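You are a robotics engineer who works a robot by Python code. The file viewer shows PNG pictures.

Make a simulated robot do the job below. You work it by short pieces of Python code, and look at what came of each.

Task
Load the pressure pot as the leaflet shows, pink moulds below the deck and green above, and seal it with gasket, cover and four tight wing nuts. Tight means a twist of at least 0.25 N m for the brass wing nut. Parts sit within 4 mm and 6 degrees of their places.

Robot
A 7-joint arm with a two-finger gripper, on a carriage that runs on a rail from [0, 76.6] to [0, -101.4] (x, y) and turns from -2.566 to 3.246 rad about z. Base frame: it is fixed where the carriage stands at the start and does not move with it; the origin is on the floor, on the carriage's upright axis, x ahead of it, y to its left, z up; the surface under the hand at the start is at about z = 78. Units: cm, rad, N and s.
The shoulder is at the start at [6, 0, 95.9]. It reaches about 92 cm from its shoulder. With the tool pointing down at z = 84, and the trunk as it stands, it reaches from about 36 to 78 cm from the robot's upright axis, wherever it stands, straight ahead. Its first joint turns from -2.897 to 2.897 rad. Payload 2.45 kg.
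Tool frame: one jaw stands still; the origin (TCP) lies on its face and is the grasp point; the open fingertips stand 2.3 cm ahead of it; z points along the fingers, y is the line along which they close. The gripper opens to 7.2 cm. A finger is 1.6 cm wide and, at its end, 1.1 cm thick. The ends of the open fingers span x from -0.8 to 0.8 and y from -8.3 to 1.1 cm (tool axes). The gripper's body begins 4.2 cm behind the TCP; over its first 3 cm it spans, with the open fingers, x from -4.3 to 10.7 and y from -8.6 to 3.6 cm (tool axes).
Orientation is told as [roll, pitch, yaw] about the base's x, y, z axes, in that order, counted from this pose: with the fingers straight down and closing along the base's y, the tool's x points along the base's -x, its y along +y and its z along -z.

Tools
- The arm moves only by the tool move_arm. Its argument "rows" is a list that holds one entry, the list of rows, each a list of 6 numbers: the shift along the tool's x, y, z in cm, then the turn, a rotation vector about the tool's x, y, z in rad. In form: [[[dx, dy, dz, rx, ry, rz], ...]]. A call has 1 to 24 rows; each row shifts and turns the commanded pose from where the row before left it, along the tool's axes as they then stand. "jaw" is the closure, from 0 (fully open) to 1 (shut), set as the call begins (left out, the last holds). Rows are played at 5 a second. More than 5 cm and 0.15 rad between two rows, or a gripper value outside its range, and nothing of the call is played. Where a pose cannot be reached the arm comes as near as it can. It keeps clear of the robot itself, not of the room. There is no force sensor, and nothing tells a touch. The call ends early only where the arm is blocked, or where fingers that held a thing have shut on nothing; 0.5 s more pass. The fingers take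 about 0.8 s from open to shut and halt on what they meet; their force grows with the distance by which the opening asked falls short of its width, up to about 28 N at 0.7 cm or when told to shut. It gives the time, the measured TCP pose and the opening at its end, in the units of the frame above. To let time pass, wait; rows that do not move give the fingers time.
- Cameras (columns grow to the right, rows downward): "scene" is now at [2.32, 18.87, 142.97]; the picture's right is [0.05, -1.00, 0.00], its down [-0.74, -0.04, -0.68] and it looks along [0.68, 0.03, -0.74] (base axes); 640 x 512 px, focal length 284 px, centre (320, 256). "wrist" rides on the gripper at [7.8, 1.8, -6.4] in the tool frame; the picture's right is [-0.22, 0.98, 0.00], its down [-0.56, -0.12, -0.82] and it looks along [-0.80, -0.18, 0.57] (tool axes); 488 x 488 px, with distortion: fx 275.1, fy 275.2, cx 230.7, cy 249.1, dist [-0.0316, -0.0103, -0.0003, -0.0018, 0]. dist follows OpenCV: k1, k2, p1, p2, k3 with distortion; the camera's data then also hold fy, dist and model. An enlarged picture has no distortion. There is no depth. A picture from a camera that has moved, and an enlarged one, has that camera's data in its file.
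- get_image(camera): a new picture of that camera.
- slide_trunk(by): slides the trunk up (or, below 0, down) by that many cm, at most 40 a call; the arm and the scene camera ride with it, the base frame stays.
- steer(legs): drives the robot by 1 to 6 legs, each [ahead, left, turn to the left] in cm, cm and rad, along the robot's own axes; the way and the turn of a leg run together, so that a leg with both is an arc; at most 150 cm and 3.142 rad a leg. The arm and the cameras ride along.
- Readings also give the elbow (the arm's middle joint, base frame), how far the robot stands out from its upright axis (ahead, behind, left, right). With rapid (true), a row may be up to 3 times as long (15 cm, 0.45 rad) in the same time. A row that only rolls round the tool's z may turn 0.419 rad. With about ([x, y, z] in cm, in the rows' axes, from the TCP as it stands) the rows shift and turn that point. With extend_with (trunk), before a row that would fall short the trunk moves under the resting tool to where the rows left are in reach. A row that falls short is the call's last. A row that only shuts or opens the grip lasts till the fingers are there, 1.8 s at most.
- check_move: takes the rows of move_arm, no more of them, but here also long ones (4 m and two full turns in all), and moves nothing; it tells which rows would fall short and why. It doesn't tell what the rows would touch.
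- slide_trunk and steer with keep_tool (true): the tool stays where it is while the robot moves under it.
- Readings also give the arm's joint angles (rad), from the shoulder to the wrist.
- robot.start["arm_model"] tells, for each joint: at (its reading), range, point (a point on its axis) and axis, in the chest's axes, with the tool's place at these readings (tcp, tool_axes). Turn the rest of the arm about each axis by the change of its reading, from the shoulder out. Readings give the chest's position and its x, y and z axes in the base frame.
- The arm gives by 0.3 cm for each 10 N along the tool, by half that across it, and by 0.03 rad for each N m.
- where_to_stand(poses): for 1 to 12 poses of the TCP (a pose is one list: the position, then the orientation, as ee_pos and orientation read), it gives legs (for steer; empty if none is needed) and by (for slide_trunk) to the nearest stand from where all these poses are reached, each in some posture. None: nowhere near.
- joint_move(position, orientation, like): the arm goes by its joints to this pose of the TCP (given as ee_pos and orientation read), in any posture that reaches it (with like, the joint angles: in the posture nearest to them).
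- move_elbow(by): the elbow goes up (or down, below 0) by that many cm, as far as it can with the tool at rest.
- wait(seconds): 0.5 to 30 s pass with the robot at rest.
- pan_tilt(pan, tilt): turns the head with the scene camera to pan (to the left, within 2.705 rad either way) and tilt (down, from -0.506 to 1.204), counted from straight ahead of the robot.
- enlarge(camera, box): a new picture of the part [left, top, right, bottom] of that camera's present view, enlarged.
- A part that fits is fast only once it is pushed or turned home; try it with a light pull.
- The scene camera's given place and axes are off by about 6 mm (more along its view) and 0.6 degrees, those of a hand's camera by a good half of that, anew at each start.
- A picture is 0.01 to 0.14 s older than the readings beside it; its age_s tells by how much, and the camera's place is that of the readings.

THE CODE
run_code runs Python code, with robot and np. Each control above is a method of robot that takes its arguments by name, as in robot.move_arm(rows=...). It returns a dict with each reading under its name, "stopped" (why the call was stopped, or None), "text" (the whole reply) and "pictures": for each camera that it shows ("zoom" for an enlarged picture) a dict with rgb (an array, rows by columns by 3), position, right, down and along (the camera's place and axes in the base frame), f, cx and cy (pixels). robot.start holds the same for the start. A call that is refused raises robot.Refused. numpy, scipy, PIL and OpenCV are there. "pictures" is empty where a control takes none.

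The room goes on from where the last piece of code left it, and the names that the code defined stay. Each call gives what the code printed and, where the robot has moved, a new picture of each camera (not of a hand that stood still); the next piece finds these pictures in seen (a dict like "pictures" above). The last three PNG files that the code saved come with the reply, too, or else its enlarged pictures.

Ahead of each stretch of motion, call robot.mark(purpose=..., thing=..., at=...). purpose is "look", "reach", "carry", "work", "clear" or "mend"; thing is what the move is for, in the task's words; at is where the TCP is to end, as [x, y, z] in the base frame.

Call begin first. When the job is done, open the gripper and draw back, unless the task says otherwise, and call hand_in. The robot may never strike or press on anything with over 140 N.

Request:
begin()

```text
The code runs in /workdir/runs/start0.
clock: 0.0
ee_pos: [46.95, 22.16, 117.39]
orientation: [0.001, 0.0, 0.001]
width: 7.19
joint angles: [-0.124, 0.281, 0.501, 1.393, -0.702, 1.813, 0.049]
elbow: [19.85, 3.48, 134.1]
trunk travel left (down, up): [-44.2, 14.8]
robot x, y, heading: [0.09, -0.05, -0.001]
stands out: [52.3, 22.8, 97.6, 122.4]
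chest position: [0.03, -0.05, 95.95]
chest axes: [[1.0, 0.0, 0.0], [0.0, 1.0, 0.0], [0.0, 0.0, 1.0]]
head pan, tilt: [0.051, 0.827]
at 0 s; pictures: scene, wrist
```

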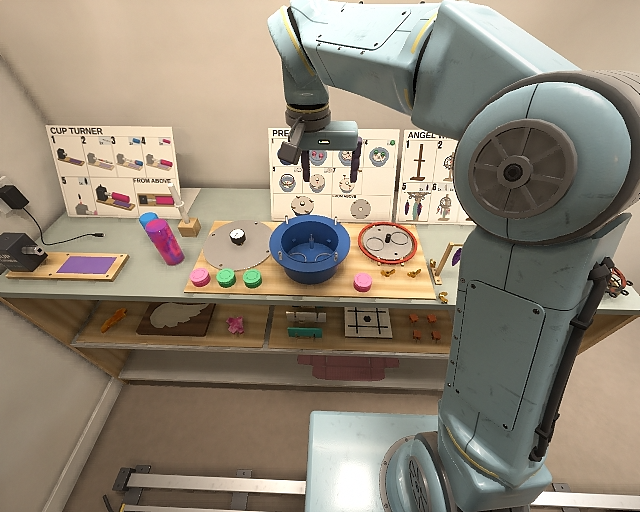

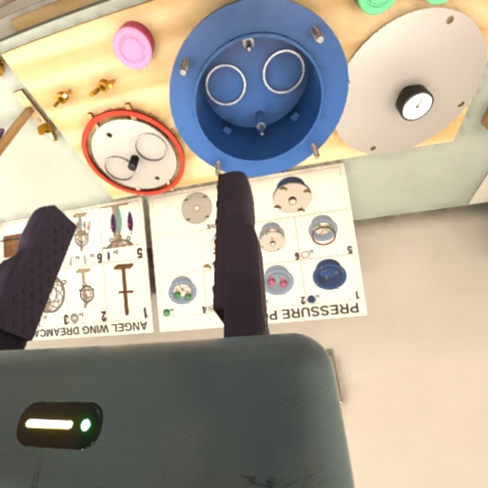

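```python
from PIL import Image
import cv2
print(robot.start.keys())
print(robot.start['arm_model'])
print({k:v for k,v in robot.start['pictures']['scene'].items() if k!='rgb'})
print({k:v for k,v in robot.start['pictures']['wrist'].items() if k!='rgb'})
Z={}
def zoom(cam,box,name):
    r=robot.enlarge(camera=cam,box=box)
    p=r['pictures']['zoom']
    Z[name]=p
    Image.fromarray(p['rgb']).save(name+'.png')
    return p
p=zoom('scene',[264,120,404,232],'leaf_s')
print({k:v for k,v in p.items() if k!='rgb'},p['rgb'].shape)
p=zoom('wrist',[140,130,380,370],'leaf_w')
Image.fromarray(p['rgb'][::-1,::-1]).save('leaf_w.png')
p=zoom('scene',[175,170,465,370],'board_s')
```

```text
dict_keys(['stopped', 'text', 'clock', 'ee_pos', 'orientation', 'width', 'joint angles', 'elbow', 'trunk travel left (down, up)', 'robot x, y, heading', 'stands out', 'chest position', 'chest axes', 'head pan, tilt', 'pictures', 'arm_model'])
{'at': [-0.12357, 0.2803, 0.50108, 1.39365, -0.70145, 1.8127, 0.04904], 'range': [[-2.86234, 2.86234], [-1.46608, 2.05949], [-2.56563, 2.56563], [0.03491, 2.56563], [-2.86234, 2.86234], [-2.86234, 2.86234], [-3.00197, 3.00197]], 'point': [[6.0, 0.0, -16.84], [6.0, 0.0, 0.0], [9.34, 0.42, 11.7], [20.12, 3.61, 38.08], [29.06, 9.33, 41.14], [46.99, 22.06, 39.61], [47.0, 22.07, 32.61]], 'axis': [[0.0, 0.0, -1.0], [-0.1233, 0.9924, 0.0], [0.2745, 0.0341, 0.961], [-0.5662, 0.8135, 0.1328], [0.8135, 0.5775, -0.0694], [-0.0421, 0.8654, -0.4993], [0.0008, 0.001, -1.0]], 'slides': [False, False, False, False, False, False, False], 'tcp': [47.0, 22.08, 21.45], 'tool_axes': [[-1.0, -0.0001, -0.0008], [-0.0001, 1.0, 0.001], [0.0008, 0.001, -1.0]]}
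{'position': array([  2.32,  18.87, 142.97]), 'right': array([ 0.0497, -0.9988,  0.    ]), 'down': array([-0.7355, -0.0366, -0.6766]), 'along': array([ 0.6757,  0.0336, -0.7364]), 'f': 283.7, 'cx': 320.0, 'cy': 256.0, 'age_s': 0.017}
{'position': array([ 38.94,  23.96, 123.75]), 'right': array([2.178e-01, 9.760e-01, 6.000e-04]), 'down': array([ 0.5592, -0.1252,  0.8196]), 'along': array([ 0.8   , -0.1781, -0.573 ]), 'f': 275.1, 'cx': 230.7, 'cy': 249.1, 'fy': 275.2, 'dist': array([-0.0316, -0.0103, -0.0003, -0.0018,  0.    ]), 'model': 'radial', 'age_s': 0.03}
{'position': array([  2.32,  18.87, 142.97]), 'right': array([ 0.0497, -0.9988,  0.    ]), 'down': array([-0.7355, -0.0366, -0.6766]), 'along': array([ 0.6757,  0.0336, -0.7364]), 'f': 1296.9, 'cx': 256.0, 'cy': 621.7, 'age_s': 0.017} (512, 640, 3)
at 0 s; pictures: leaf_s.png, leaf_w.png, board_s.png
```

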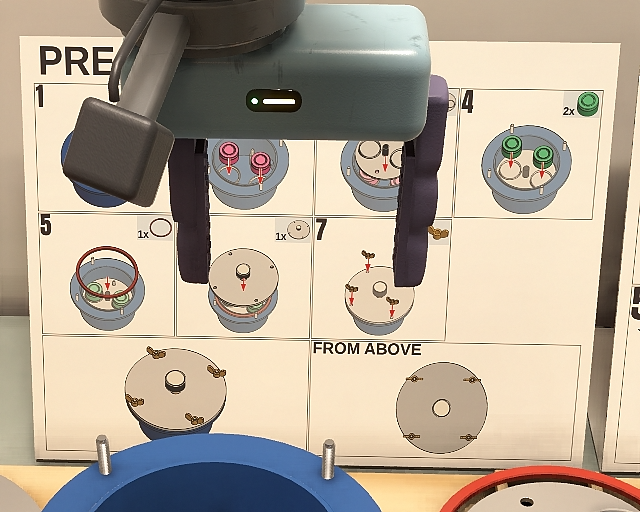

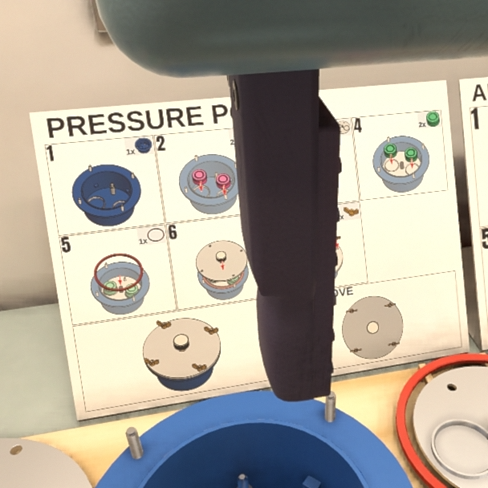

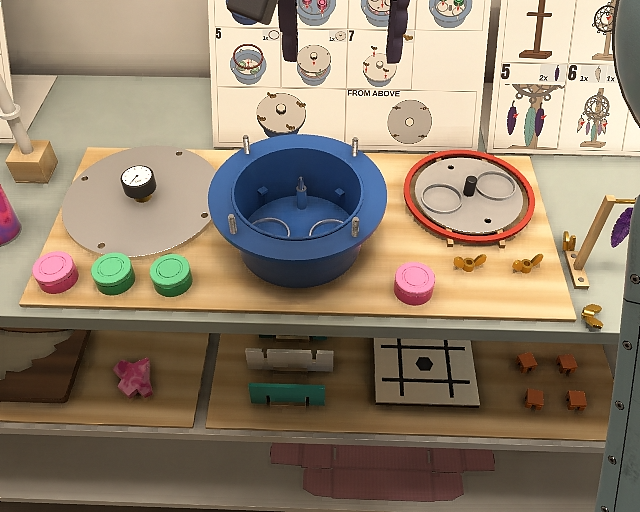

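```python
p=zoom('scene',[257,205,364,290],'pot_s')
p=zoom('scene',[350,215,457,310],'deck_s')
p=zoom('scene',[180,212,287,297],'cover_s')
```

```text
at 0 s; pictures: pot_s.png, deck_s.png, cover_s.png
```

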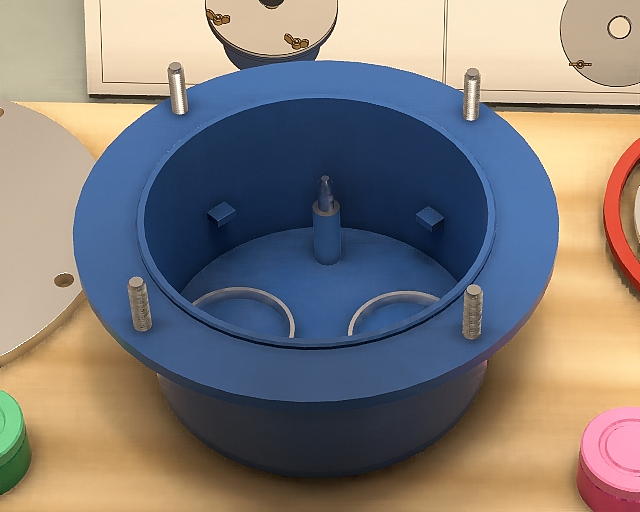

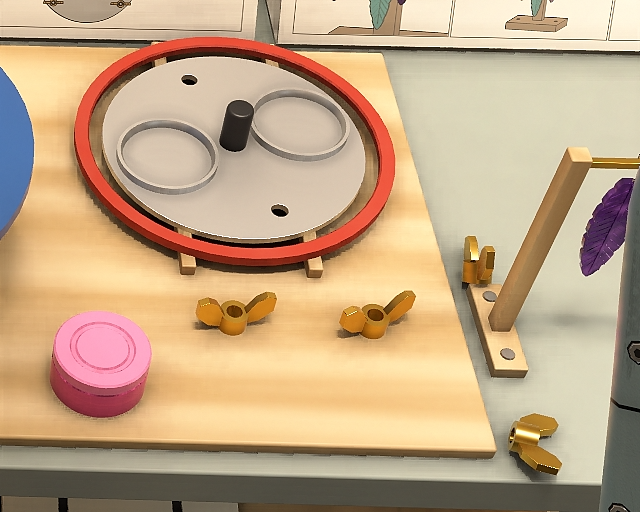

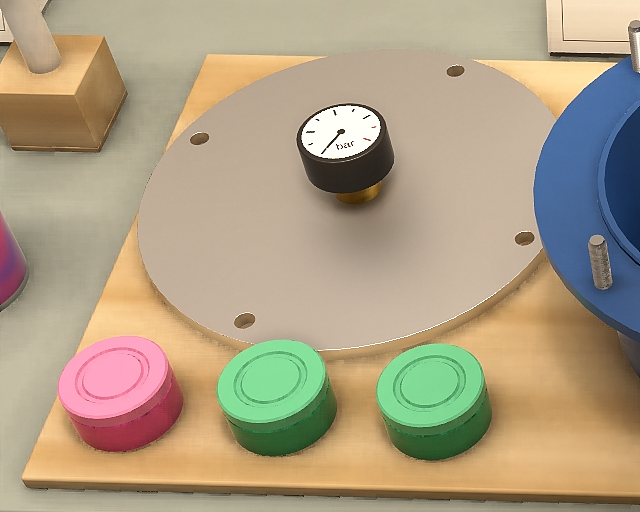

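```python
p=zoom('wrist',[160,0,360,200],'pot_w')
p=zoom('wrist',[70,85,200,215],'deck_w')
p=zoom('wrist',[0,40,130,170],'nuts_w')
```

```text
at 0 s; pictures: pot_w.png, deck_w.png, nuts_w.png
```

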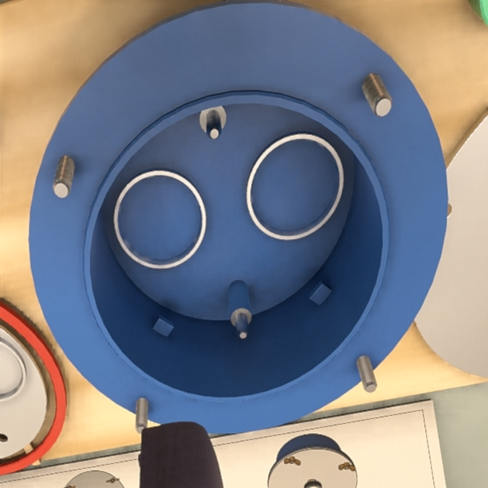

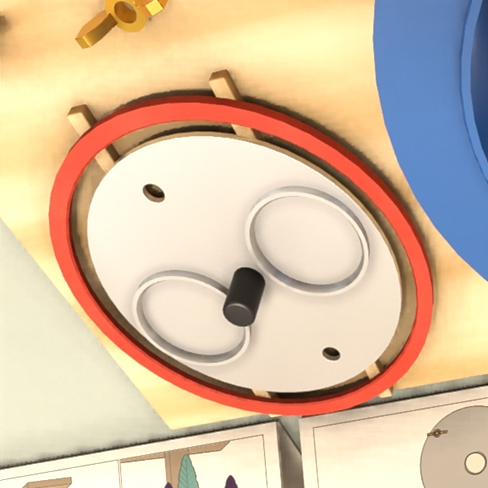

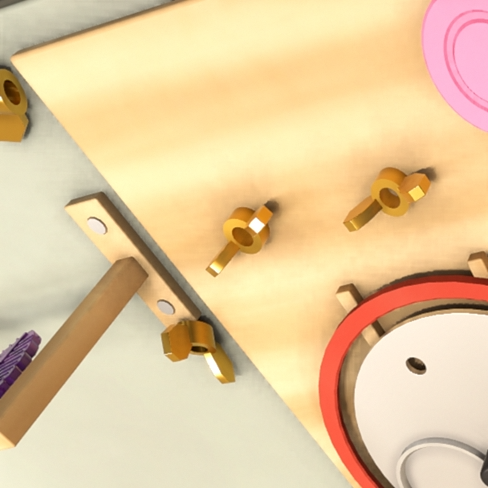

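```python
p=zoom('scene',[300,135,400,175],'l1')
p=zoom('scene',[268,162,368,225],'l2')
p=zoom('wrist',[255,180,365,310],'l3')
Image.fromarray(p['rgb'][::-1,::-1]).save('l3.png')
```

```text
at 0 s; pictures: l1.png, l2.png, l3.png
```

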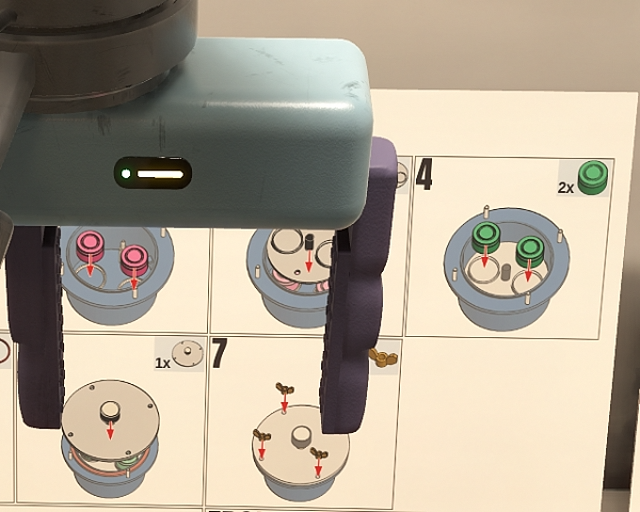

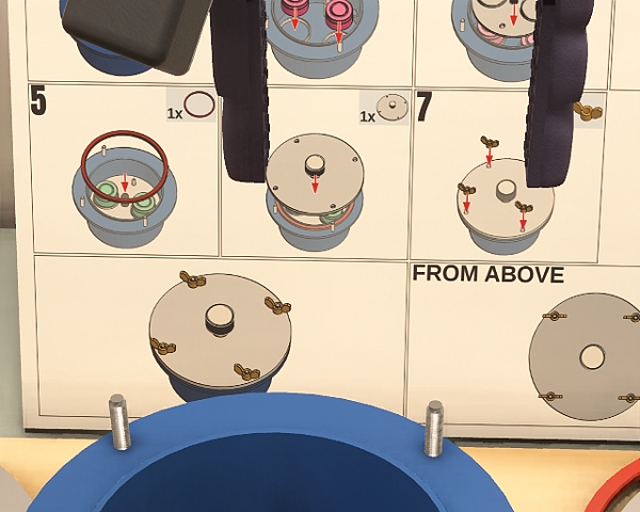

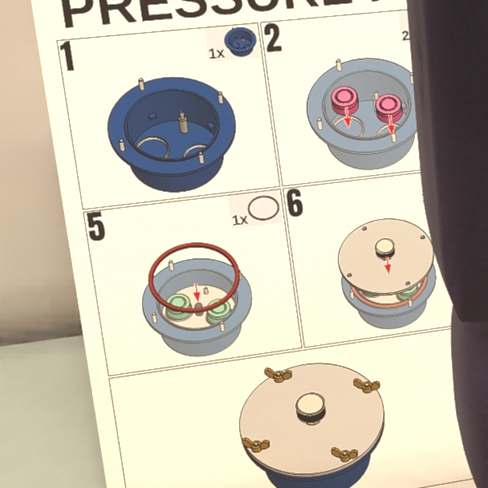

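```python
from scipy.spatial.transform import Rotation as Rot
from scipy.optimize import least_squares
np.set_printoptions(precision=3,suppress=True,linewidth=150)
def camR(p): 
    M=np.stack([p['right'],p['down'],p['along']],1).astype(float)
    U,S,Vt=np.linalg.svd(M); return U@Vt
def ray(p,uv):
    u,v=uv
    if 'dist' in p:
        K=np.array([[p['f'],0,p['cx']],[0,p.get('fy',p['f']),p['cy']],[0,0,1]])
        q=cv2.undistortPoints(np.array([[[u,v]]],float),K,np.array(p['dist']))[0,0]
    else: q=[(u-p['cx'])/p['f'],(v-p['cy'])/p.get('fy',p['f'])]
    d=camR(p)@np.array([q[0],q[1],1.]); return np.array(p['position'],float),d/np.linalg.norm(d)
def onz(p,uv,z):
    o,d=ray(p,uv); return o+d*(z-o[2])/d[2]
def proj(p,X):
    X=np.atleast_2d(X).astype(float)
    c=(X-np.array(p['position']))@camR(p)
    x=c[:,0]/c[:,2];y=c[:,1]/c[:,2]
    if 'dist' in p:
        k1,k2,p1,p2,k3=p['dist'];r2=x*x+y*y;k=1+k1*r2+k2*r2*r2+k3*r2**3
        x,y=x*k+2*p1*x*y+p2*(r2+2*x*x),y*k+p1*(r2+2*y*y)+2*p2*x*y
    return np.stack([x*p['f']+p['cx'],y*p.get('fy',p['f'])+p['cy']],1)
def tri(obs):
    A=np.zeros((3,3));b=np.zeros(3);rs=[]
    for p,uv in obs:
        o,d=ray(p,uv);M=np.eye(3)-np.outer(d,d);A+=M;b+=M@o;rs.append((o,M))
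    X=np.linalg.solve(A,b)
    return X,max(np.linalg.norm(M@(X-o)) for o,M in rs)
for k,p in Z.items(): print(k,p['f'],p.get('fy'),p['cx'],p['cy'],p['rgb'].shape)
pairs={'studFL':('pot_s',(175,66),'pot_w',(370,386)),'studFR':('pot_s',(472,72),'pot_w',(141,428)),'studNL':('pot_s',(136,283),'pot_w',(383,106)),'studNR':('pot_s',(474,290),'pot_w',(61,190)),
'pinF':('pot_s',(325,178),'pot_w',(243,336)),
'deckH1':('deck_s',(189,80),'deck_w',(331,353)),'deckH2':('deck_s',(280,211),'deck_w',(153,192)),'knob':('deck_s',(239,107),'deck_w',(238,314)),
'nut1':('deck_s',(235,311),'nuts_w',(389,198)),'nut2':('deck_s',(375,314),'nuts_w',(242,236)),
'boardNR':('deck_s',(495,451),'nuts_w',(12,57)),'screw1':('deck_s',(508,353),'nuts_w',(96,226)),'screw2':('deck_s',(490,296),'nuts_w',(165,307)),'boardFR':('deck_s',(383,54),'deck_w',(172,429)),
'lugL':('pot_s',(221,211),'pot_w',(320,294)),'lugR':('pot_s',(430,216),'pot_w',(163,326))}
for k,(a,ua,b,ub) in pairs.items(): print(k,*tri([(Z[a],ua),(Z[b],ub)]))
p=zoom('scene',[412,245,462,310],'lying_s')
p=zoom('wrist',[325,0,488,163],'cover_w')
p=zoom('wrist',[0,50,90,150],'lying_w')
```

```text
leaf_s 1296.9 None 256.0 621.7 (512, 640, 3)
leaf_w 548.0 None 182.7 242.0 (488, 488, 3)
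board_s 626.1 None 320.0 225.1 (512, 640, 3)
pot_s 1696.9 None 376.8 306.8 (512, 640, 3)
deck_s 1529.0 None -130.0 221.0 (512, 640, 3)
cover_s 1696.9 None 837.4 265.0 (512, 640, 3)
pot_w 629.3 None 170.8 600.3 (488, 488, 3)
deck_w 999.9 None 598.9 612.0 (488, 488, 3)
nuts_w 928.6 None 829.6 754.9 (488, 488, 3)
l1 1815.7 None 128.0 902.4 (512, 640, 3)
l2 1815.7 None 332.8 656.0 (512, 640, 3)
l3 1020.0 None -53.6 259.2 (488, 488, 3)
studFL [64.816 31.084 91.257] 0.5021525131659618
studFR [62.588 17.19  93.687] 0.44365383904383787
studNL [50.508 30.981 91.34 ] 0.37073731056687587
studNR [49.925 16.878 92.611] 0.4325048608912845
pinF [62.708 23.901 86.517] 0.5147486822685231
deckH1 [69.051  3.522 83.683] 0.3515295086804088
deckH2 [59.439 -0.559 83.072] 0.3324114839358428
knob [64.063  1.694 86.29 ] 0.33002203198238
nut1 [52.678  2.476 82.66 ] 0.35292225414892414
nut2 [52.597 -4.448 82.92 ] 0.2958402302522015
boardNR [45.487 -9.266 81.478] 0.2593446074146007
screw1 [ 51.231 -11.072  81.872] 0.2640279989739855
screw2 [ 54.914 -10.966  81.939] 0.26336176727421584
boardFR [73.266 -8.504 82.401] 0.2212933208313378
lugL [62.571 29.129 84.004] 0.501869504659606
lugR [61.508 18.807 85.431] 0.4626841556505719
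at 0 s; pictures: lying_s.png, cover_w.png, lying_w.png
```

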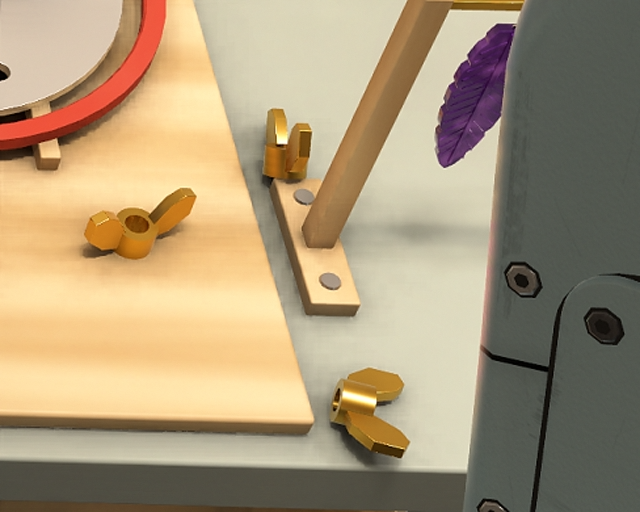

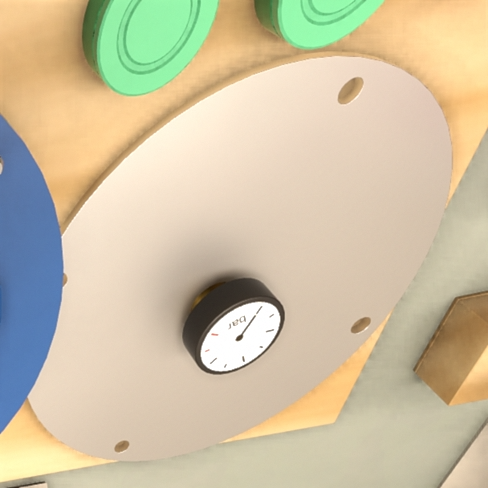

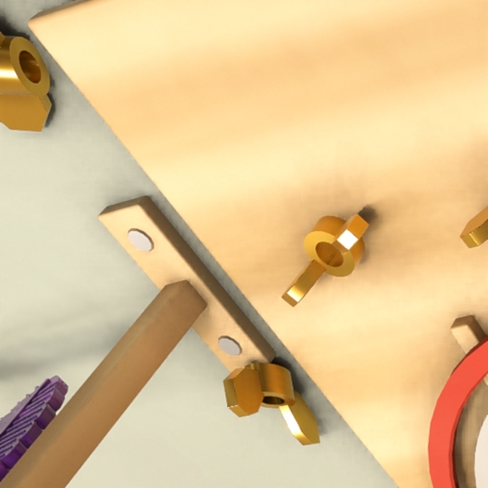

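```python
import copy
CAM={'scene':np.zeros(6),'wrist':np.zeros(6)}
KIND={k:('wrist' if p['rgb'].shape[0]==488 else 'scene') for k,p in Z.items()}
def kind(p): return 'wrist' if p['rgb'].shape[0]==488 else 'scene'
def cor(p,cam=None):
    if isinstance(p,str): p=Z[p]
    e=(cam or CAM)[kind(p)]
    R=camR(p);q=dict(p)
    q['position']=np.array(p['position'])+R@e[:3]
    R2=R@Rot.from_rotvec(e[3:]).as_matrix()
    q['right'],q['down'],q['along']=R2.T
    return q
for z in (78,):
  for k,(a,ua,b,ub) in pairs.items(): print(k,onz(Z[a],ua,z),onz(Z[b],ub,z))
def circfit(P):
    P=np.array(P)[:,:2];A=np.c_[2*P,np.ones(len(P))];s=np.linalg.lstsq(A,(P**2).sum(1),rcond=None)[0]
    r=np.sqrt(s[2]+s[0]**2+s[1]**2);return np.array([s[0],s[1],r,np.std(np.linalg.norm(P-s[:2],axis=1))])
fl_s=[(73,235),(315,61),(559,235),(300,401),(120,339),(500,343),(140,115),(500,120)]
fl_w=[(29,240),(260,2),(447,220),(240,433),(100,76),(400,66),(400,338),(70,355)]
for z in (85,86,87,88,89):
    print(z,circfit([onz(Z['pot_s'],u,z) for u in fl_s]),circfit([onz(Z['pot_w'],u,z) for u in fl_w]))
print('bottom',circfit([onz(Z['pot_s'],u,78) for u in [(322,476),(200,438),(440,440),(163,392),(481,390),(260,468),(380,469)]]))
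```

```text
studFL [80.864 34.857 78.   ] [75.377 33.276 78.   ]
studFR [81.188 17.116 78.   ] [75.461 13.056 78.   ]
studNL [63.007 34.588 78.   ] [55.269 33.337 78.   ]
studNR [63.386 16.801 78.   ] [55.358 12.939 78.   ]
pinF [71.557 25.213 78.   ] [68.377 23.284 78.   ]
deckH1 [74.993  2.349 78.   ] [73.702  0.242 78.   ]
deckH2 [63.907 -1.897 78.   ] [62.276 -4.002 78.   ]
knob [72.651 -0.518 78.   ] [69.986 -3.636 78.   ]
nut1 [56.248  1.547 78.   ] [54.465 -0.364 78.   ]
nut2 [56.415 -6.071 78.   ] [54.454 -8.234 78.   ]
boardNR [ 47.697 -10.598  78.   ] [ 46.172 -12.324  78.   ]
screw1 [ 54.061 -12.708  78.   ] [ 52.551 -14.648  78.   ]
screw2 [ 58.022 -12.635  78.   ] [ 56.623 -14.589  78.   ]
boardFR [ 78.1   -10.304  78.   ] [ 77.189 -12.217  78.   ]
lugL [68.638 30.723 78.   ] [66.22  29.338 78.   ]
lugR [68.816 19.265 78.   ] [66.164 17.289 78.   ]
85 [61.4   24.796 11.815  0.081] [59.619 23.418 12.369  0.094]
86 [60.381 24.694 11.611  0.08 ] [59.085 23.432 12.05   0.092]
87 [59.361 24.591 11.407  0.078] [58.551 23.446 11.73   0.089]
88 [58.342 24.489 11.203  0.077] [58.018 23.46  11.411  0.087]
89 [57.323 24.387 11.     0.076] [57.484 23.474 11.092  0.085]
bottom [59.381 24.433  8.558  0.029]
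at 0 s; pictures: none, as the robot has not moved
```

```python
R0=np.diag([-1.,1,-1])
def toolR(o): return Rot.from_euler('xyz',o).as_matrix()@R0
S=dict(robot.start)
def pose(s=None):
    s=s or S
    return np.array(s['ee_pos'],float),toolR(s['orientation'])
def draw(p,polys,name,scale=1,pts=None):
    im=cv2.resize(p['rgb'],None,fx=scale,fy=scale,interpolation=cv2.INTER_CUBIC).copy()
    cols=[(255,0,0),(0,200,0),(0,0,255),(255,255,0),(255,0,255),(0,255,255)]
    for i,P in enumerate(polys):
        uv=(proj(p,P)+.5)*scale-.5
        if len(uv)==1: cv2.circle(im,tuple(int(round(a*16)) for a in uv[0]),32,cols[i%6],1,cv2.LINE_AA,4)
        else: cv2.polylines(im,[np.round(uv*16).astype(np.int32)],False,cols[i%6],1,cv2.LINE_AA,4)
    Image.fromarray(im).save(name+'.png')
def rect(x0,x1,y0,y1,z): return np.array([[x0,y0,z],[x1,y0,z],[x1,y1,z],[x0,y1,z],[x0,y0,z]],float)
p=zoom('scene',[270,100,380,188],'grip_s')
t,R=pose()
draw(p,[rect(-.8,.8,0,1.1,2.3)@R.T+t,rect(-.8,.8,-8.3,-7.2,2.3)@R.T+t,rect(-4.3,10.7,-8.6,3.6,-4.2)@R.T+t,rect(-4.3,10.7,-8.6,3.6,-7.2)@R.T+t,np.array([[7.8,1.8,-6.4]])@R.T+t],'grip_o',2)
p=robot.start['pictures']['wrist']
draw(p,[rect(-.8,.8,0,1.1,2.3)@R.T+t,rect(-.8,.8,-8.3,-7.2,2.3)@R.T+t,rect(-3,3,-7.6,3,-6.)@R.T+t,rect(-3,3,-7.6,3,-5.)@R.T+t],'grip_w',2)
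print(R.T@(p['position']-t),R.T@camR(p))
```

```text
[ 8.008  1.814 -6.358] [[-0.219 -0.559 -0.8  ]
 [ 0.976 -0.125 -0.18 ]
 [ 0.    -0.82   0.573]]
at 0 s; pictures: grip_s.png, grip_o.png, grip_w.png
```

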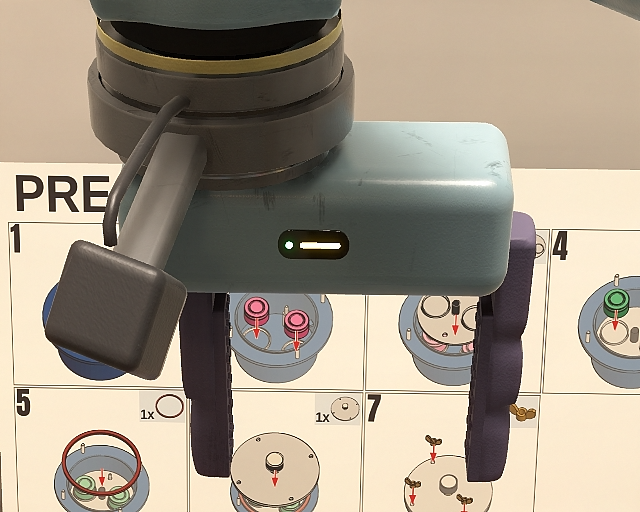

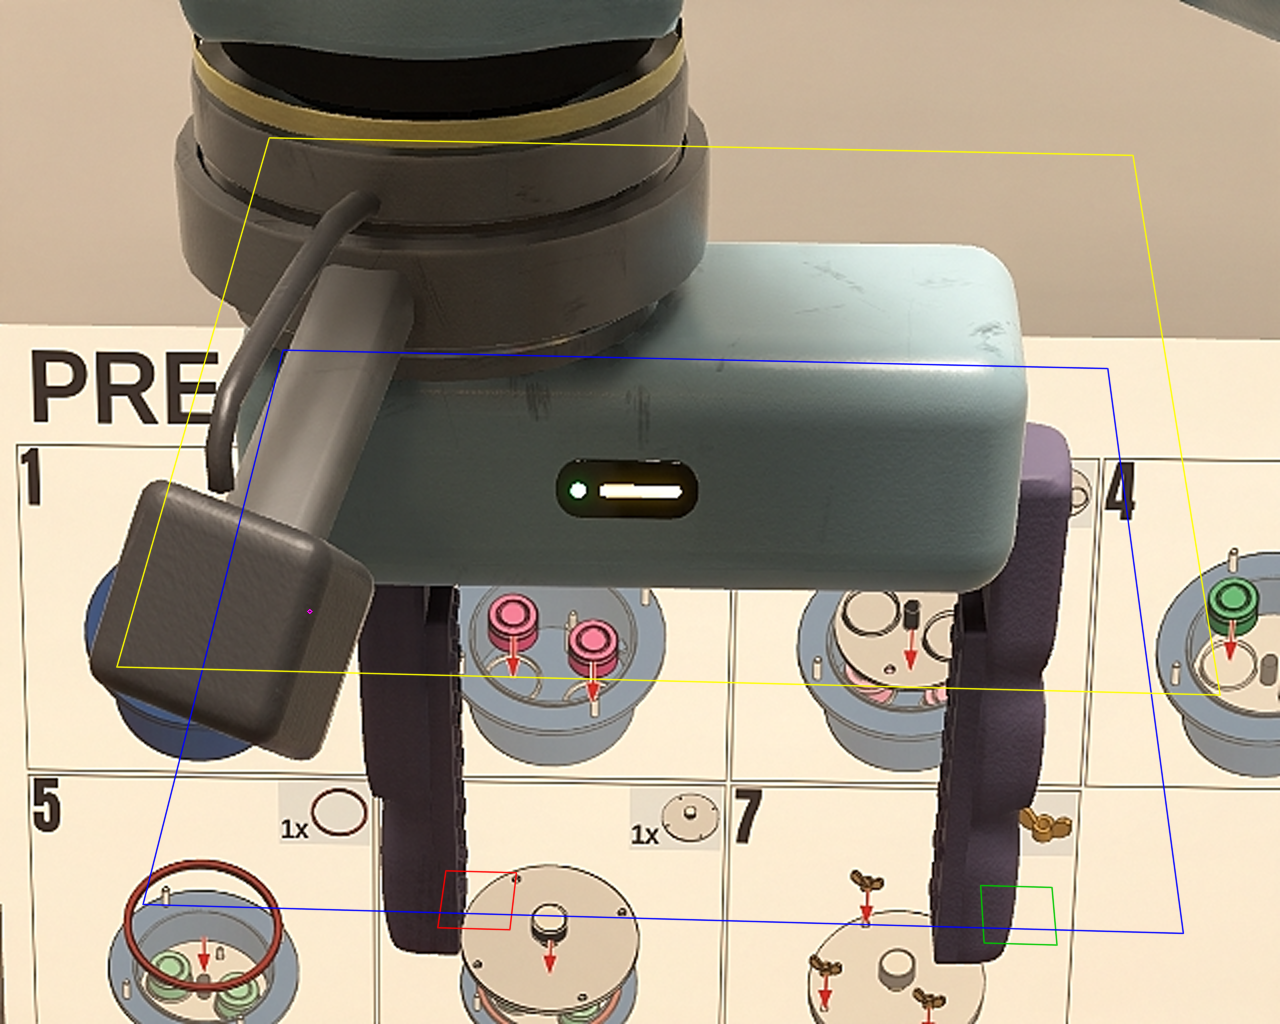

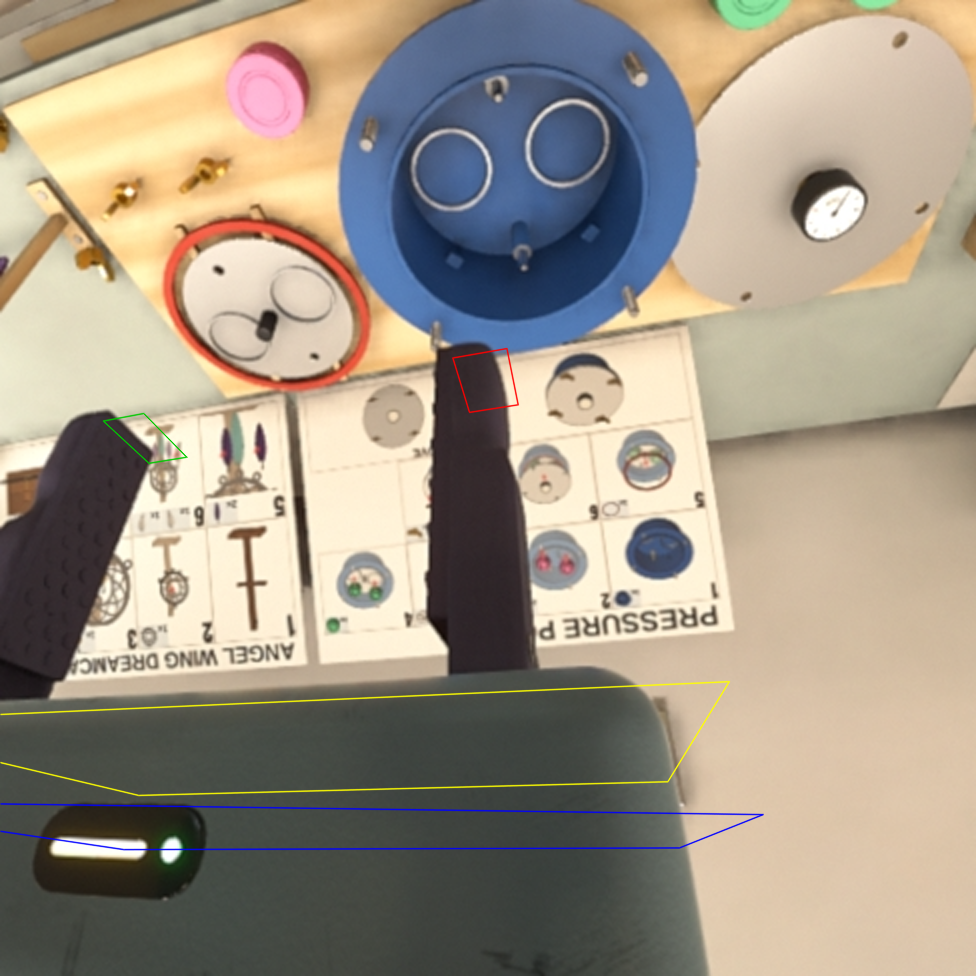

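```python
from scipy.ndimage import map_coordinates, gaussian_filter
P={};PRI={}
def par(n,v,s=3.):
    P[n]=float(v);PRI[n]=(float(v),s)
for c,sp,sr in (('scene',.5,.008),('wrist',.25,.005)):
    for i in range(6): par(f'{c}{i}',0,sp if i<3 else sr)
par('zb',78,.5)
for n,v in dict(px=58.6,py=23.5,Rs=10.1,zst=89.5,zf=87,Rf=11.6,Rlo=8.5,Rli=8.1,zl=87.4,zfl=78.6,dr=4.3,Rr=2.9,zr=79.1,dp=5.9,zp=84.3,zps=82.4).items(): par(n,v)
par('pyaw',0,.2)
STN={k:0 for k in Z}; CURST=0
def cams(Q): return {c:np.array([Q[f'{c}{i}'] for i in range(6)]) for c in ('scene','wrist')}
def C(name,Q=None):
    Q=Q or P;p=Z[name];k=kind(p);e=np.array([Q[f'{k}{i}']+Q.get(f'st{STN[name]}{k}{i}',0) for i in range(6)])
    return cor(p,{k:e})
def zoom(cam,box,name):
    r=robot.enlarge(camera=cam,box=[int(round(b)) for b in box]);p=r['pictures']['zoom'];Z[name]=p;STN[name]=CURST
    Image.fromarray(p['rgb']).save(name+'.png');return p
def pol(x,y,r,a,z): return np.array([x+r*np.cos(a),y+r*np.sin(a),z])
def stud(i,zk='zst'): return lambda Q: pol(Q['px'],Q['py'],Q['Rs'],Q['pyaw']+np.pi/4+i*np.pi/2,Q[zk])  #0 FL,1 NL,2 NR,3 FR
def pin(i,zk='zp'): return lambda Q: pol(Q['px'],Q['py'],Q['dp'],Q['pyaw']+i*np.pi,Q[zk])
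def potc(r,z): return lambda Q:(np.array([Q['px'],Q['py'],Q[z]]),Q[r])
def ringc(s): return lambda Q:(pol(Q['px'],Q['py'],Q['dr'],Q['pyaw']+s*np.pi/2,Q['zr']),Q['Rr'])
def free(n,X,zk=None):
    par(n+'x',X[0],5);par(n+'y',X[1],5)
    if zk is None: par(n+'z',X[2],5)
    return lambda Q: np.array([Q[n+'x'],Q[n+'y'],Q[zk or n+'z']])
PO={};CO={}
def po(tag,name,f,uv,s=1.5): PO[(tag,name)]=(f,np.array(uv,float),s)
def co(tag,name,f,uvs,s=1.5): CO[(tag,name)]=(f,np.array(uvs,float),s)
def circ(c,r,n=73): 
    a=np.linspace(0,2*np.pi,n);return np.c_[c[0]+r*np.cos(a),c[1]+r*np.sin(a),np.full(n,c[2])]
def onzv(p,uv,z):
    d=np.c_[(uv[:,0]-p['cx'])/p['f'],(uv[:,1]-p['cy'])/p['f'],np.ones(len(uv))]@camR(p).T
    return p['position']+d*((z-p['position'][2])/d[:,2])[:,None]
def cres(p,c,r,uv):
    X=onzv(p,uv,c[2]);a=np.arctan2(X[:,1]-c[1],X[:,0]-c[0])
    g=lambda a:proj(p,np.c_[c[0]+r*np.cos(a),c[1]+r*np.sin(a),np.full(len(a),c[2])])
    q=g(a);t=g(a+1e-3)-q;t/=np.linalg.norm(t,axis=1)[:,None]
    return (uv-q)[:,0]*t[:,1]-(uv-q)[:,1]*t[:,0]
def resid(Q,det=False):
    cc={};out={}
    def g(n):
        if n not in cc: cc[n]=C(n,Q)
        return cc[n]
    for (t,n),(f,uv,s) in PO.items(): out[(t,n)]=(proj(g(n),f(Q))[0]-uv)/s
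    for (t,n),(f,uv,s) in CO.items(): out[(t,n,'c')]=cres(g(n),*f(Q),uv)/s
    if det: return out
    return np.concatenate(list(out.values()))
SD={}
def solve(keys=None,thr=1.5):
    keys=keys or list(P)
    m=np.array([PRI[k][0] for k in keys]);s=np.array([PRI[k][1] for k in keys])
    def F(x):
        Q=dict(P);Q.update(zip(keys,x));r=resid(Q)
        r=np.sign(r)*np.sqrt(2*2.25*(np.sqrt(1+r*r/2.25)-1)+1e-18)
        return np.r_[r,(x-m)/s]
    r=least_squares(F,[P[k] for k in keys],x_scale=np.minimum(s,.3),max_nfev=15)
    P.update(zip(keys,r.x));sd=np.sqrt(np.diag(np.linalg.inv(r.jac.T@r.jac)));SD.update(zip(keys,sd))
    d=resid(P,True)
    print('cost',round(r.cost,1),'n',len(r.fun),'bad',{k:round(float(np.sqrt(np.mean(v**2))),1) for k,v in d.items() if np.sqrt(np.mean(v**2))>thr})
def show(keys=None): print(', '.join(f'{k}={P[k]:.3f}±{SD.get(k,0):.3f}' for k in (keys or P) if not k.startswith('st')))
for i,k in enumerate(['studFL','studNL','studNR','studFR']):
    a,ua,b,ub=pairs[k];po(k,a,stud(i),ua);po(k,b,stud(i),ub)
a,ua,b,ub=pairs['pinF'];po('pinF',a,pin(0),ua);po('pinF',b,pin(0),ub);po('pinN','pot_w',pin(1),(214,134))
po('pinFs','pot_s',pin(0,'zps'),(326,208),2);po('pinFs','pot_w',pin(0,'zps'),(241,318),2);po('pinNs','pot_w',pin(1,'zps'),(213,119),2)
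FP={}
for k in ['boardNR','boardFR','screw1','screw2','knob','lugL','lugR','deckH1','deckH2']:
    a,ua,b,ub=pairs[k];FP[k]=free(k,onz(Z[b],ub,79),'zb' if k.startswith('board') else None);po(k,a,FP[k],ua);po(k,b,FP[k],ub)
FP['boardFL']=free('boardFL',[76,57,78],'zb');po('boardFL','cover_s',FP['boardFL'],(206,55));po('boardFL','cover_w',FP['boardFL'],(334,423))
for n,v in dict(cvx=64,cvy=45,zcv=78.8).items(): par(n,v)
par('cvyaw',0.2,.5)
def chole(i): return lambda Q: pol(Q['cvx'],Q['cvy'],Q['Rs'],Q['cvyaw']+np.pi/4+i*np.pi/2,Q['zcv'])
for i,(us,uw) in enumerate([((199,138),(361,325)),((244,320),(351,90)),((524,238),None),((455,70),(122,446))]):
    po(f'ch{i}','cover_s',chole(i),us)
    if uw: po(f'ch{i}','cover_w',chole(i),uw)
par('zg',83)
gauge=lambda Q:np.array([Q['cvx'],Q['cvy'],Q['zg']])
po('g','cover_s',gauge,(341,131));po('g','cover_w',gauge,(239,337.5))
co('fl','pot_s',potc('Rf','zf'),fl_s,3);co('fl','pot_w',potc('Rf','zf'),fl_w,3)
co('bot','pot_s',potc('Rlo','zb'),[(322,476),(200,438),(440,440),(163,392),(481,390),(260,468),(380,469)],3)
co('li','pot_s',potc('Rli','zl'),[(144,217),(316,98),(488,220),(310,338)],2)
co('li','pot_w',potc('Rli','zl'),[(90,255),(245,103),(383,240),(232,398)],2)
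co('rR','pot_w',ringc(-1),[(116,220),(160,173),(204,220),(160,266)],2)
co('rL','pot_w',ringc(1),[(249,190),(300,136),(342,182),(290,237)],2)
co('rR','pot_s',ringc(-1),[(351,330),(407,293),(370,303)],2)
co('rL','pot_s',ringc(1),[(293,330),(237,289),(272,298)],2)
t,R=pose()
# finger tips
po('f0','grip_s',lambda Q,t=t,R=R:t+R@[.8,0,2.3],(230.5,477),4)
po('f1','grip_s',lambda Q,t=t,R=R:t+R@[.8,-7.19,2.3],(468,481),4)
po('f0','pot_w',lambda Q,t=t,R=R:t+R@[.8,0,2.3],(141,428),4)
solve();show()
```

```text
cost 18.8 n 199 bad {}
scene0=0.359±0.215, scene1=-0.009±0.204, scene2=-0.965±0.356, scene3=0.001±0.003, scene4=0.005±0.003, scene5=0.009±0.003, wrist0=0.280±0.069, wrist1=0.034±0.082, wrist2=0.399±0.184, wrist3=-0.003±0.003, wrist4=0.004±0.003, wrist5=-0.000±0.003, zb=78.896±0.340, px=58.289±0.212, py=23.705±0.103, Rs=10.186±0.079, zst=91.127±0.254, zf=88.312±0.283, Rf=11.295±0.092, Rlo=8.223±0.117, Rli=8.000±0.070, zl=88.710±0.278, zfl=78.600±3.000, dr=4.322±0.058, Rr=2.855±0.045, zr=80.114±0.337, dp=5.805±0.063, zp=85.314±0.305, zps=83.232±0.329, pyaw=0.006±0.005, boardNRx=46.673±0.231, boardNRy=-11.166±0.281, boardFRx=77.039±0.396, boardFRy=-11.123±0.314, screw1x=52.822±0.265, screw1y=-13.207±0.314, screw1z=79.156±0.382, screw2x=56.801±0.287, screw2y=-13.198±0.321, screw2z=79.102±0.391, knobx=66.901±0.349, knoby=-0.008±0.247, knobz=83.341±0.397, lugLx=63.506±0.390, lugLy=29.044±0.153, lugLz=83.355±0.475, lugRx=63.413±0.374, lugRy=18.413±0.137, lugRz=83.476±0.451, deckH1x=72.502±0.433, deckH1y=1.840±0.259, deckH1z=80.306±0.467, deckH2x=61.695±0.303, deckH2y=-2.220±0.251, deckH2z=80.244±0.399, boardFLx=76.694±0.405, boardFLy=58.718±0.347, cvx=65.169±0.295, cvy=46.914±0.233, zcv=79.821±0.354, cvyaw=0.441±0.005, zg=83.837±0.334
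at 0 s; pictures: none, as the robot has not moved
```

```python
def lab(name):
    p=Z[name]
    if '_lab' not in p: p['_lab']=gaussian_filter(cv2.cvtColor(p['rgb'],cv2.COLOR_RGB2LAB).astype(float),(0.8,0.8,0))
    return p['_lab']
def snap(tag,name,f,arcs=((0,360),),w=4,n=36,s=1.0,mn=3.,wt=(1,1,1)):
    p=C(name);c,r=f(P);L=lab(name);H,W=L.shape[:2];out=[]
    A=np.concatenate([np.radians(np.arange(a,b,360/n)) for a,b in arcs])
    for a in A:
        q=proj(p,pol(c[0],c[1],r,a,c[2]))[0];t=proj(p,pol(c[0],c[1],r,a+1e-3,c[2]))[0]-q;t/=np.linalg.norm(t);nn=np.array([t[1],-t[0]])
        if not(w+2<q[0]<W-w-3 and w+2<q[1]<H-w-3): continue
        d=np.arange(-w-1,w+1.01,.25)
        prof=np.mean([[map_coordinates(L[...,k],[q[1]+d*nn[1]+e*t[1],q[0]+d*nn[0]+e*t[0]],order=1)*wt[k] for k in range(3)] for e in(-2,-1,0,1,2)],0)
        g=np.linalg.norm(prof[:,8:]-prof[:,:-8],axis=0)/2;i=np.argmax(g)
        if g[i]>mn and 0<i<len(g)-1: out.append(q+d[i+4]*nn)
    if out: co(tag,name,f,out,s)
    return len(out)
def ov(name,out=None,scale=2,extra=()):
    p=C(name);polys=[circ(*f(P)) for (t,n),(f,uv,s) in CO.items() if n==name]+[f(P)[None] for (t,n),(f,uv,s) in PO.items() if n==name]+list(extra)
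    out=out or name+'_o';draw(p,polys,out,scale)
    im=np.array(Image.open(out+'.png'))
    for (t,n),(f,uv,s) in CO.items():
        if n==name:
            for u in uv: cv2.circle(im,(int(round((u[0]+.5)*scale-.5)),int(round((u[1]+.5)*scale-.5))),2,(255,255,255),-1)
    Image.fromarray(im).save(out+'.png')
par('Rm',2.3,.5);par('hm',2.7,1)
def mtop(n): return lambda Q:(np.array([Q[n+'x'],Q[n+'y'],Q['zb']+Q['hm']]),Q['Rm'])
def mbot(n): return lambda Q:(np.array([Q[n+'x'],Q[n+'y'],Q['zb']]),Q['Rm'])
MI={'p1':('deck_s',[(53,350),(102,311),(151,350),(102,389)],[(98,416),(70,407),(128,408)]),
'p2':('cover_s',[(58,388),(118,336),(168,368),(108,421)],[(125,451),(165,435),(95,446)]),
'g1':('cover_s',[(218,387),(275,339),(329,378),(270,426)],[(280,456),(320,442),(250,449)]),
'g2':('cover_s',[(376,388),(432,344),(485,384),(430,429)],[(436,459),(472,447),(405,451)])}
for n,(im,tp,bt) in MI.items():
    c=circfit([onz(C(im),u,81.6) for u in tp]);par(n+'x',c[0]);par(n+'y',c[1]);co(n+'t',im,mtop(n),tp);co(n+'b',im,mbot(n),bt)
zoom('wrist',[93,5,173,85],'p1_w')
solve()
print(snap('p1t','p1_w',mtop('p1'),((-110,40),),w=8))
for im in('pot_s','pot_w'):
    print(snap('fl',im,potc('Rf','zf'),((-100,100),) if im=='pot_s' else ((-20,310),)),snap('li',im,potc('Rli','zl'),w=3))
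print(snap('rR','pot_w',ringc(-1),w=1),)
co('rR','pot_w',ringc(-1),[(116,220),(160,173),(204,220),(160,266)],2)
solve();show()
ov('p1_w',scale=1);ov('pot_w');ov('pot_s')
t,R=pose()
Z['w0']=robot.start['pictures']['wrist'];STN['w0']=0
X,e=tri([(C('grip_s'),(289,245)),(C('w0'),(85.5,425))]);print('led',R.T@(X-t),e)
def onplane(p,uv,X0,n):
    o,d=ray(p,uv);return o+d*((X0-o)@n)/(d@n)
for uv in [(400,293),(400,180),(512,230),(120,220)]: print(uv,R.T@(onplane(C('grip_s'),uv,X,R[:,0])-t))
for uv in [(100,345),(290,334),(345,440)]: print(uv,R.T@(onplane(C('w0'),uv,X,R[:,0])-t))
for z in(-8,-8.5,-9): print(R.T@(onplane(C('grip_s'),(420,122),t+R[:,2]*z,R[:,2])-t))
```

```text
cost 25.4 n 237 bad {}
9
18 31
29 36
0
cost 35.2 n 336 bad {}
scene0=0.418±0.203, scene1=-0.039±0.165, scene2=-1.037±0.355, scene3=-0.000±0.002, scene4=0.004±0.003, scene5=0.009±0.003, wrist0=0.312±0.067, wrist1=0.041±0.076, wrist2=0.393±0.178, wrist3=-0.002±0.002, wrist4=0.003±0.003, wrist5=-0.001±0.003, zb=79.099±0.326, px=58.197±0.193, py=23.675±0.089, Rs=10.171±0.076, zst=91.173±0.244, zf=88.424±0.262, Rf=11.295±0.081, Rlo=8.303±0.102, Rli=7.978±0.057, zl=88.744±0.257, zfl=78.600±3.000, dr=4.317±0.058, Rr=2.845±0.044, zr=80.158±0.322, dp=5.783±0.060, zp=85.371±0.291, zps=83.288±0.314, pyaw=0.006±0.005, boardNRx=46.575±0.216, boardNRy=-11.090±0.263, boardFRx=76.779±0.366, boardFRy=-11.028±0.299, screw1x=52.791±0.250, screw1y=-13.284±0.300, screw1z=79.105±0.375, screw2x=56.777±0.273, screw2y=-13.276±0.307, screw2z=79.044±0.384, knobx=66.920±0.339, knoby=-0.076±0.237, knobz=83.246±0.392, lugLx=63.459±0.378, lugLy=29.018±0.141, lugLz=83.332±0.465, lugRx=63.407±0.366, lugRy=18.378±0.125, lugRz=83.407±0.447, deckH1x=72.524±0.422, deckH1y=1.776±0.247, deckH1z=80.204±0.460, deckH2x=61.690±0.290, deckH2y=-2.287±0.239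, deckH2z=80.163±0.394, boardFLx=76.410±0.370, boardFLy=58.529±0.320, cvx=65.084±0.274, cvy=46.871±0.218, zcv=79.835±0.341, cvyaw=0.440±0.005, zg=83.855±0.322, Rm=2.523±0.026, hm=2.436±0.066, p1x=50.293±0.183, p1y=8.590±0.132, p2x=50.340±0.237, p2y=54.577±0.259, g1x=50.374±0.219, g1y=46.973±0.207, g2x=50.461±0.205, g2y=39.576±0.160
led [ 2.45  -1.868 -5.948] 0.07706261862364437
(400, 293) [ 2.45  -4.925 -4.579]
(400, 180) [ 2.45  -4.781 -7.652]
(512, 230) [ 2.45  -7.793 -6.38 ]
(120, 220) [ 2.45   2.582 -6.478]
(100, 345) [ 2.45  -1.924 -4.545]
(290, 334) [ 2.45   2.026 -4.573]
(345, 440) [ 2.45   2.656 -6.23 ]
[-0.328 -5.316 -8.   ]
[ 0.913 -5.271 -8.5  ]
[ 2.155 -5.226 -9.   ]
at 0 s; pictures: p1_w_o.png, pot_w_o.png, pot_s_o.png
```

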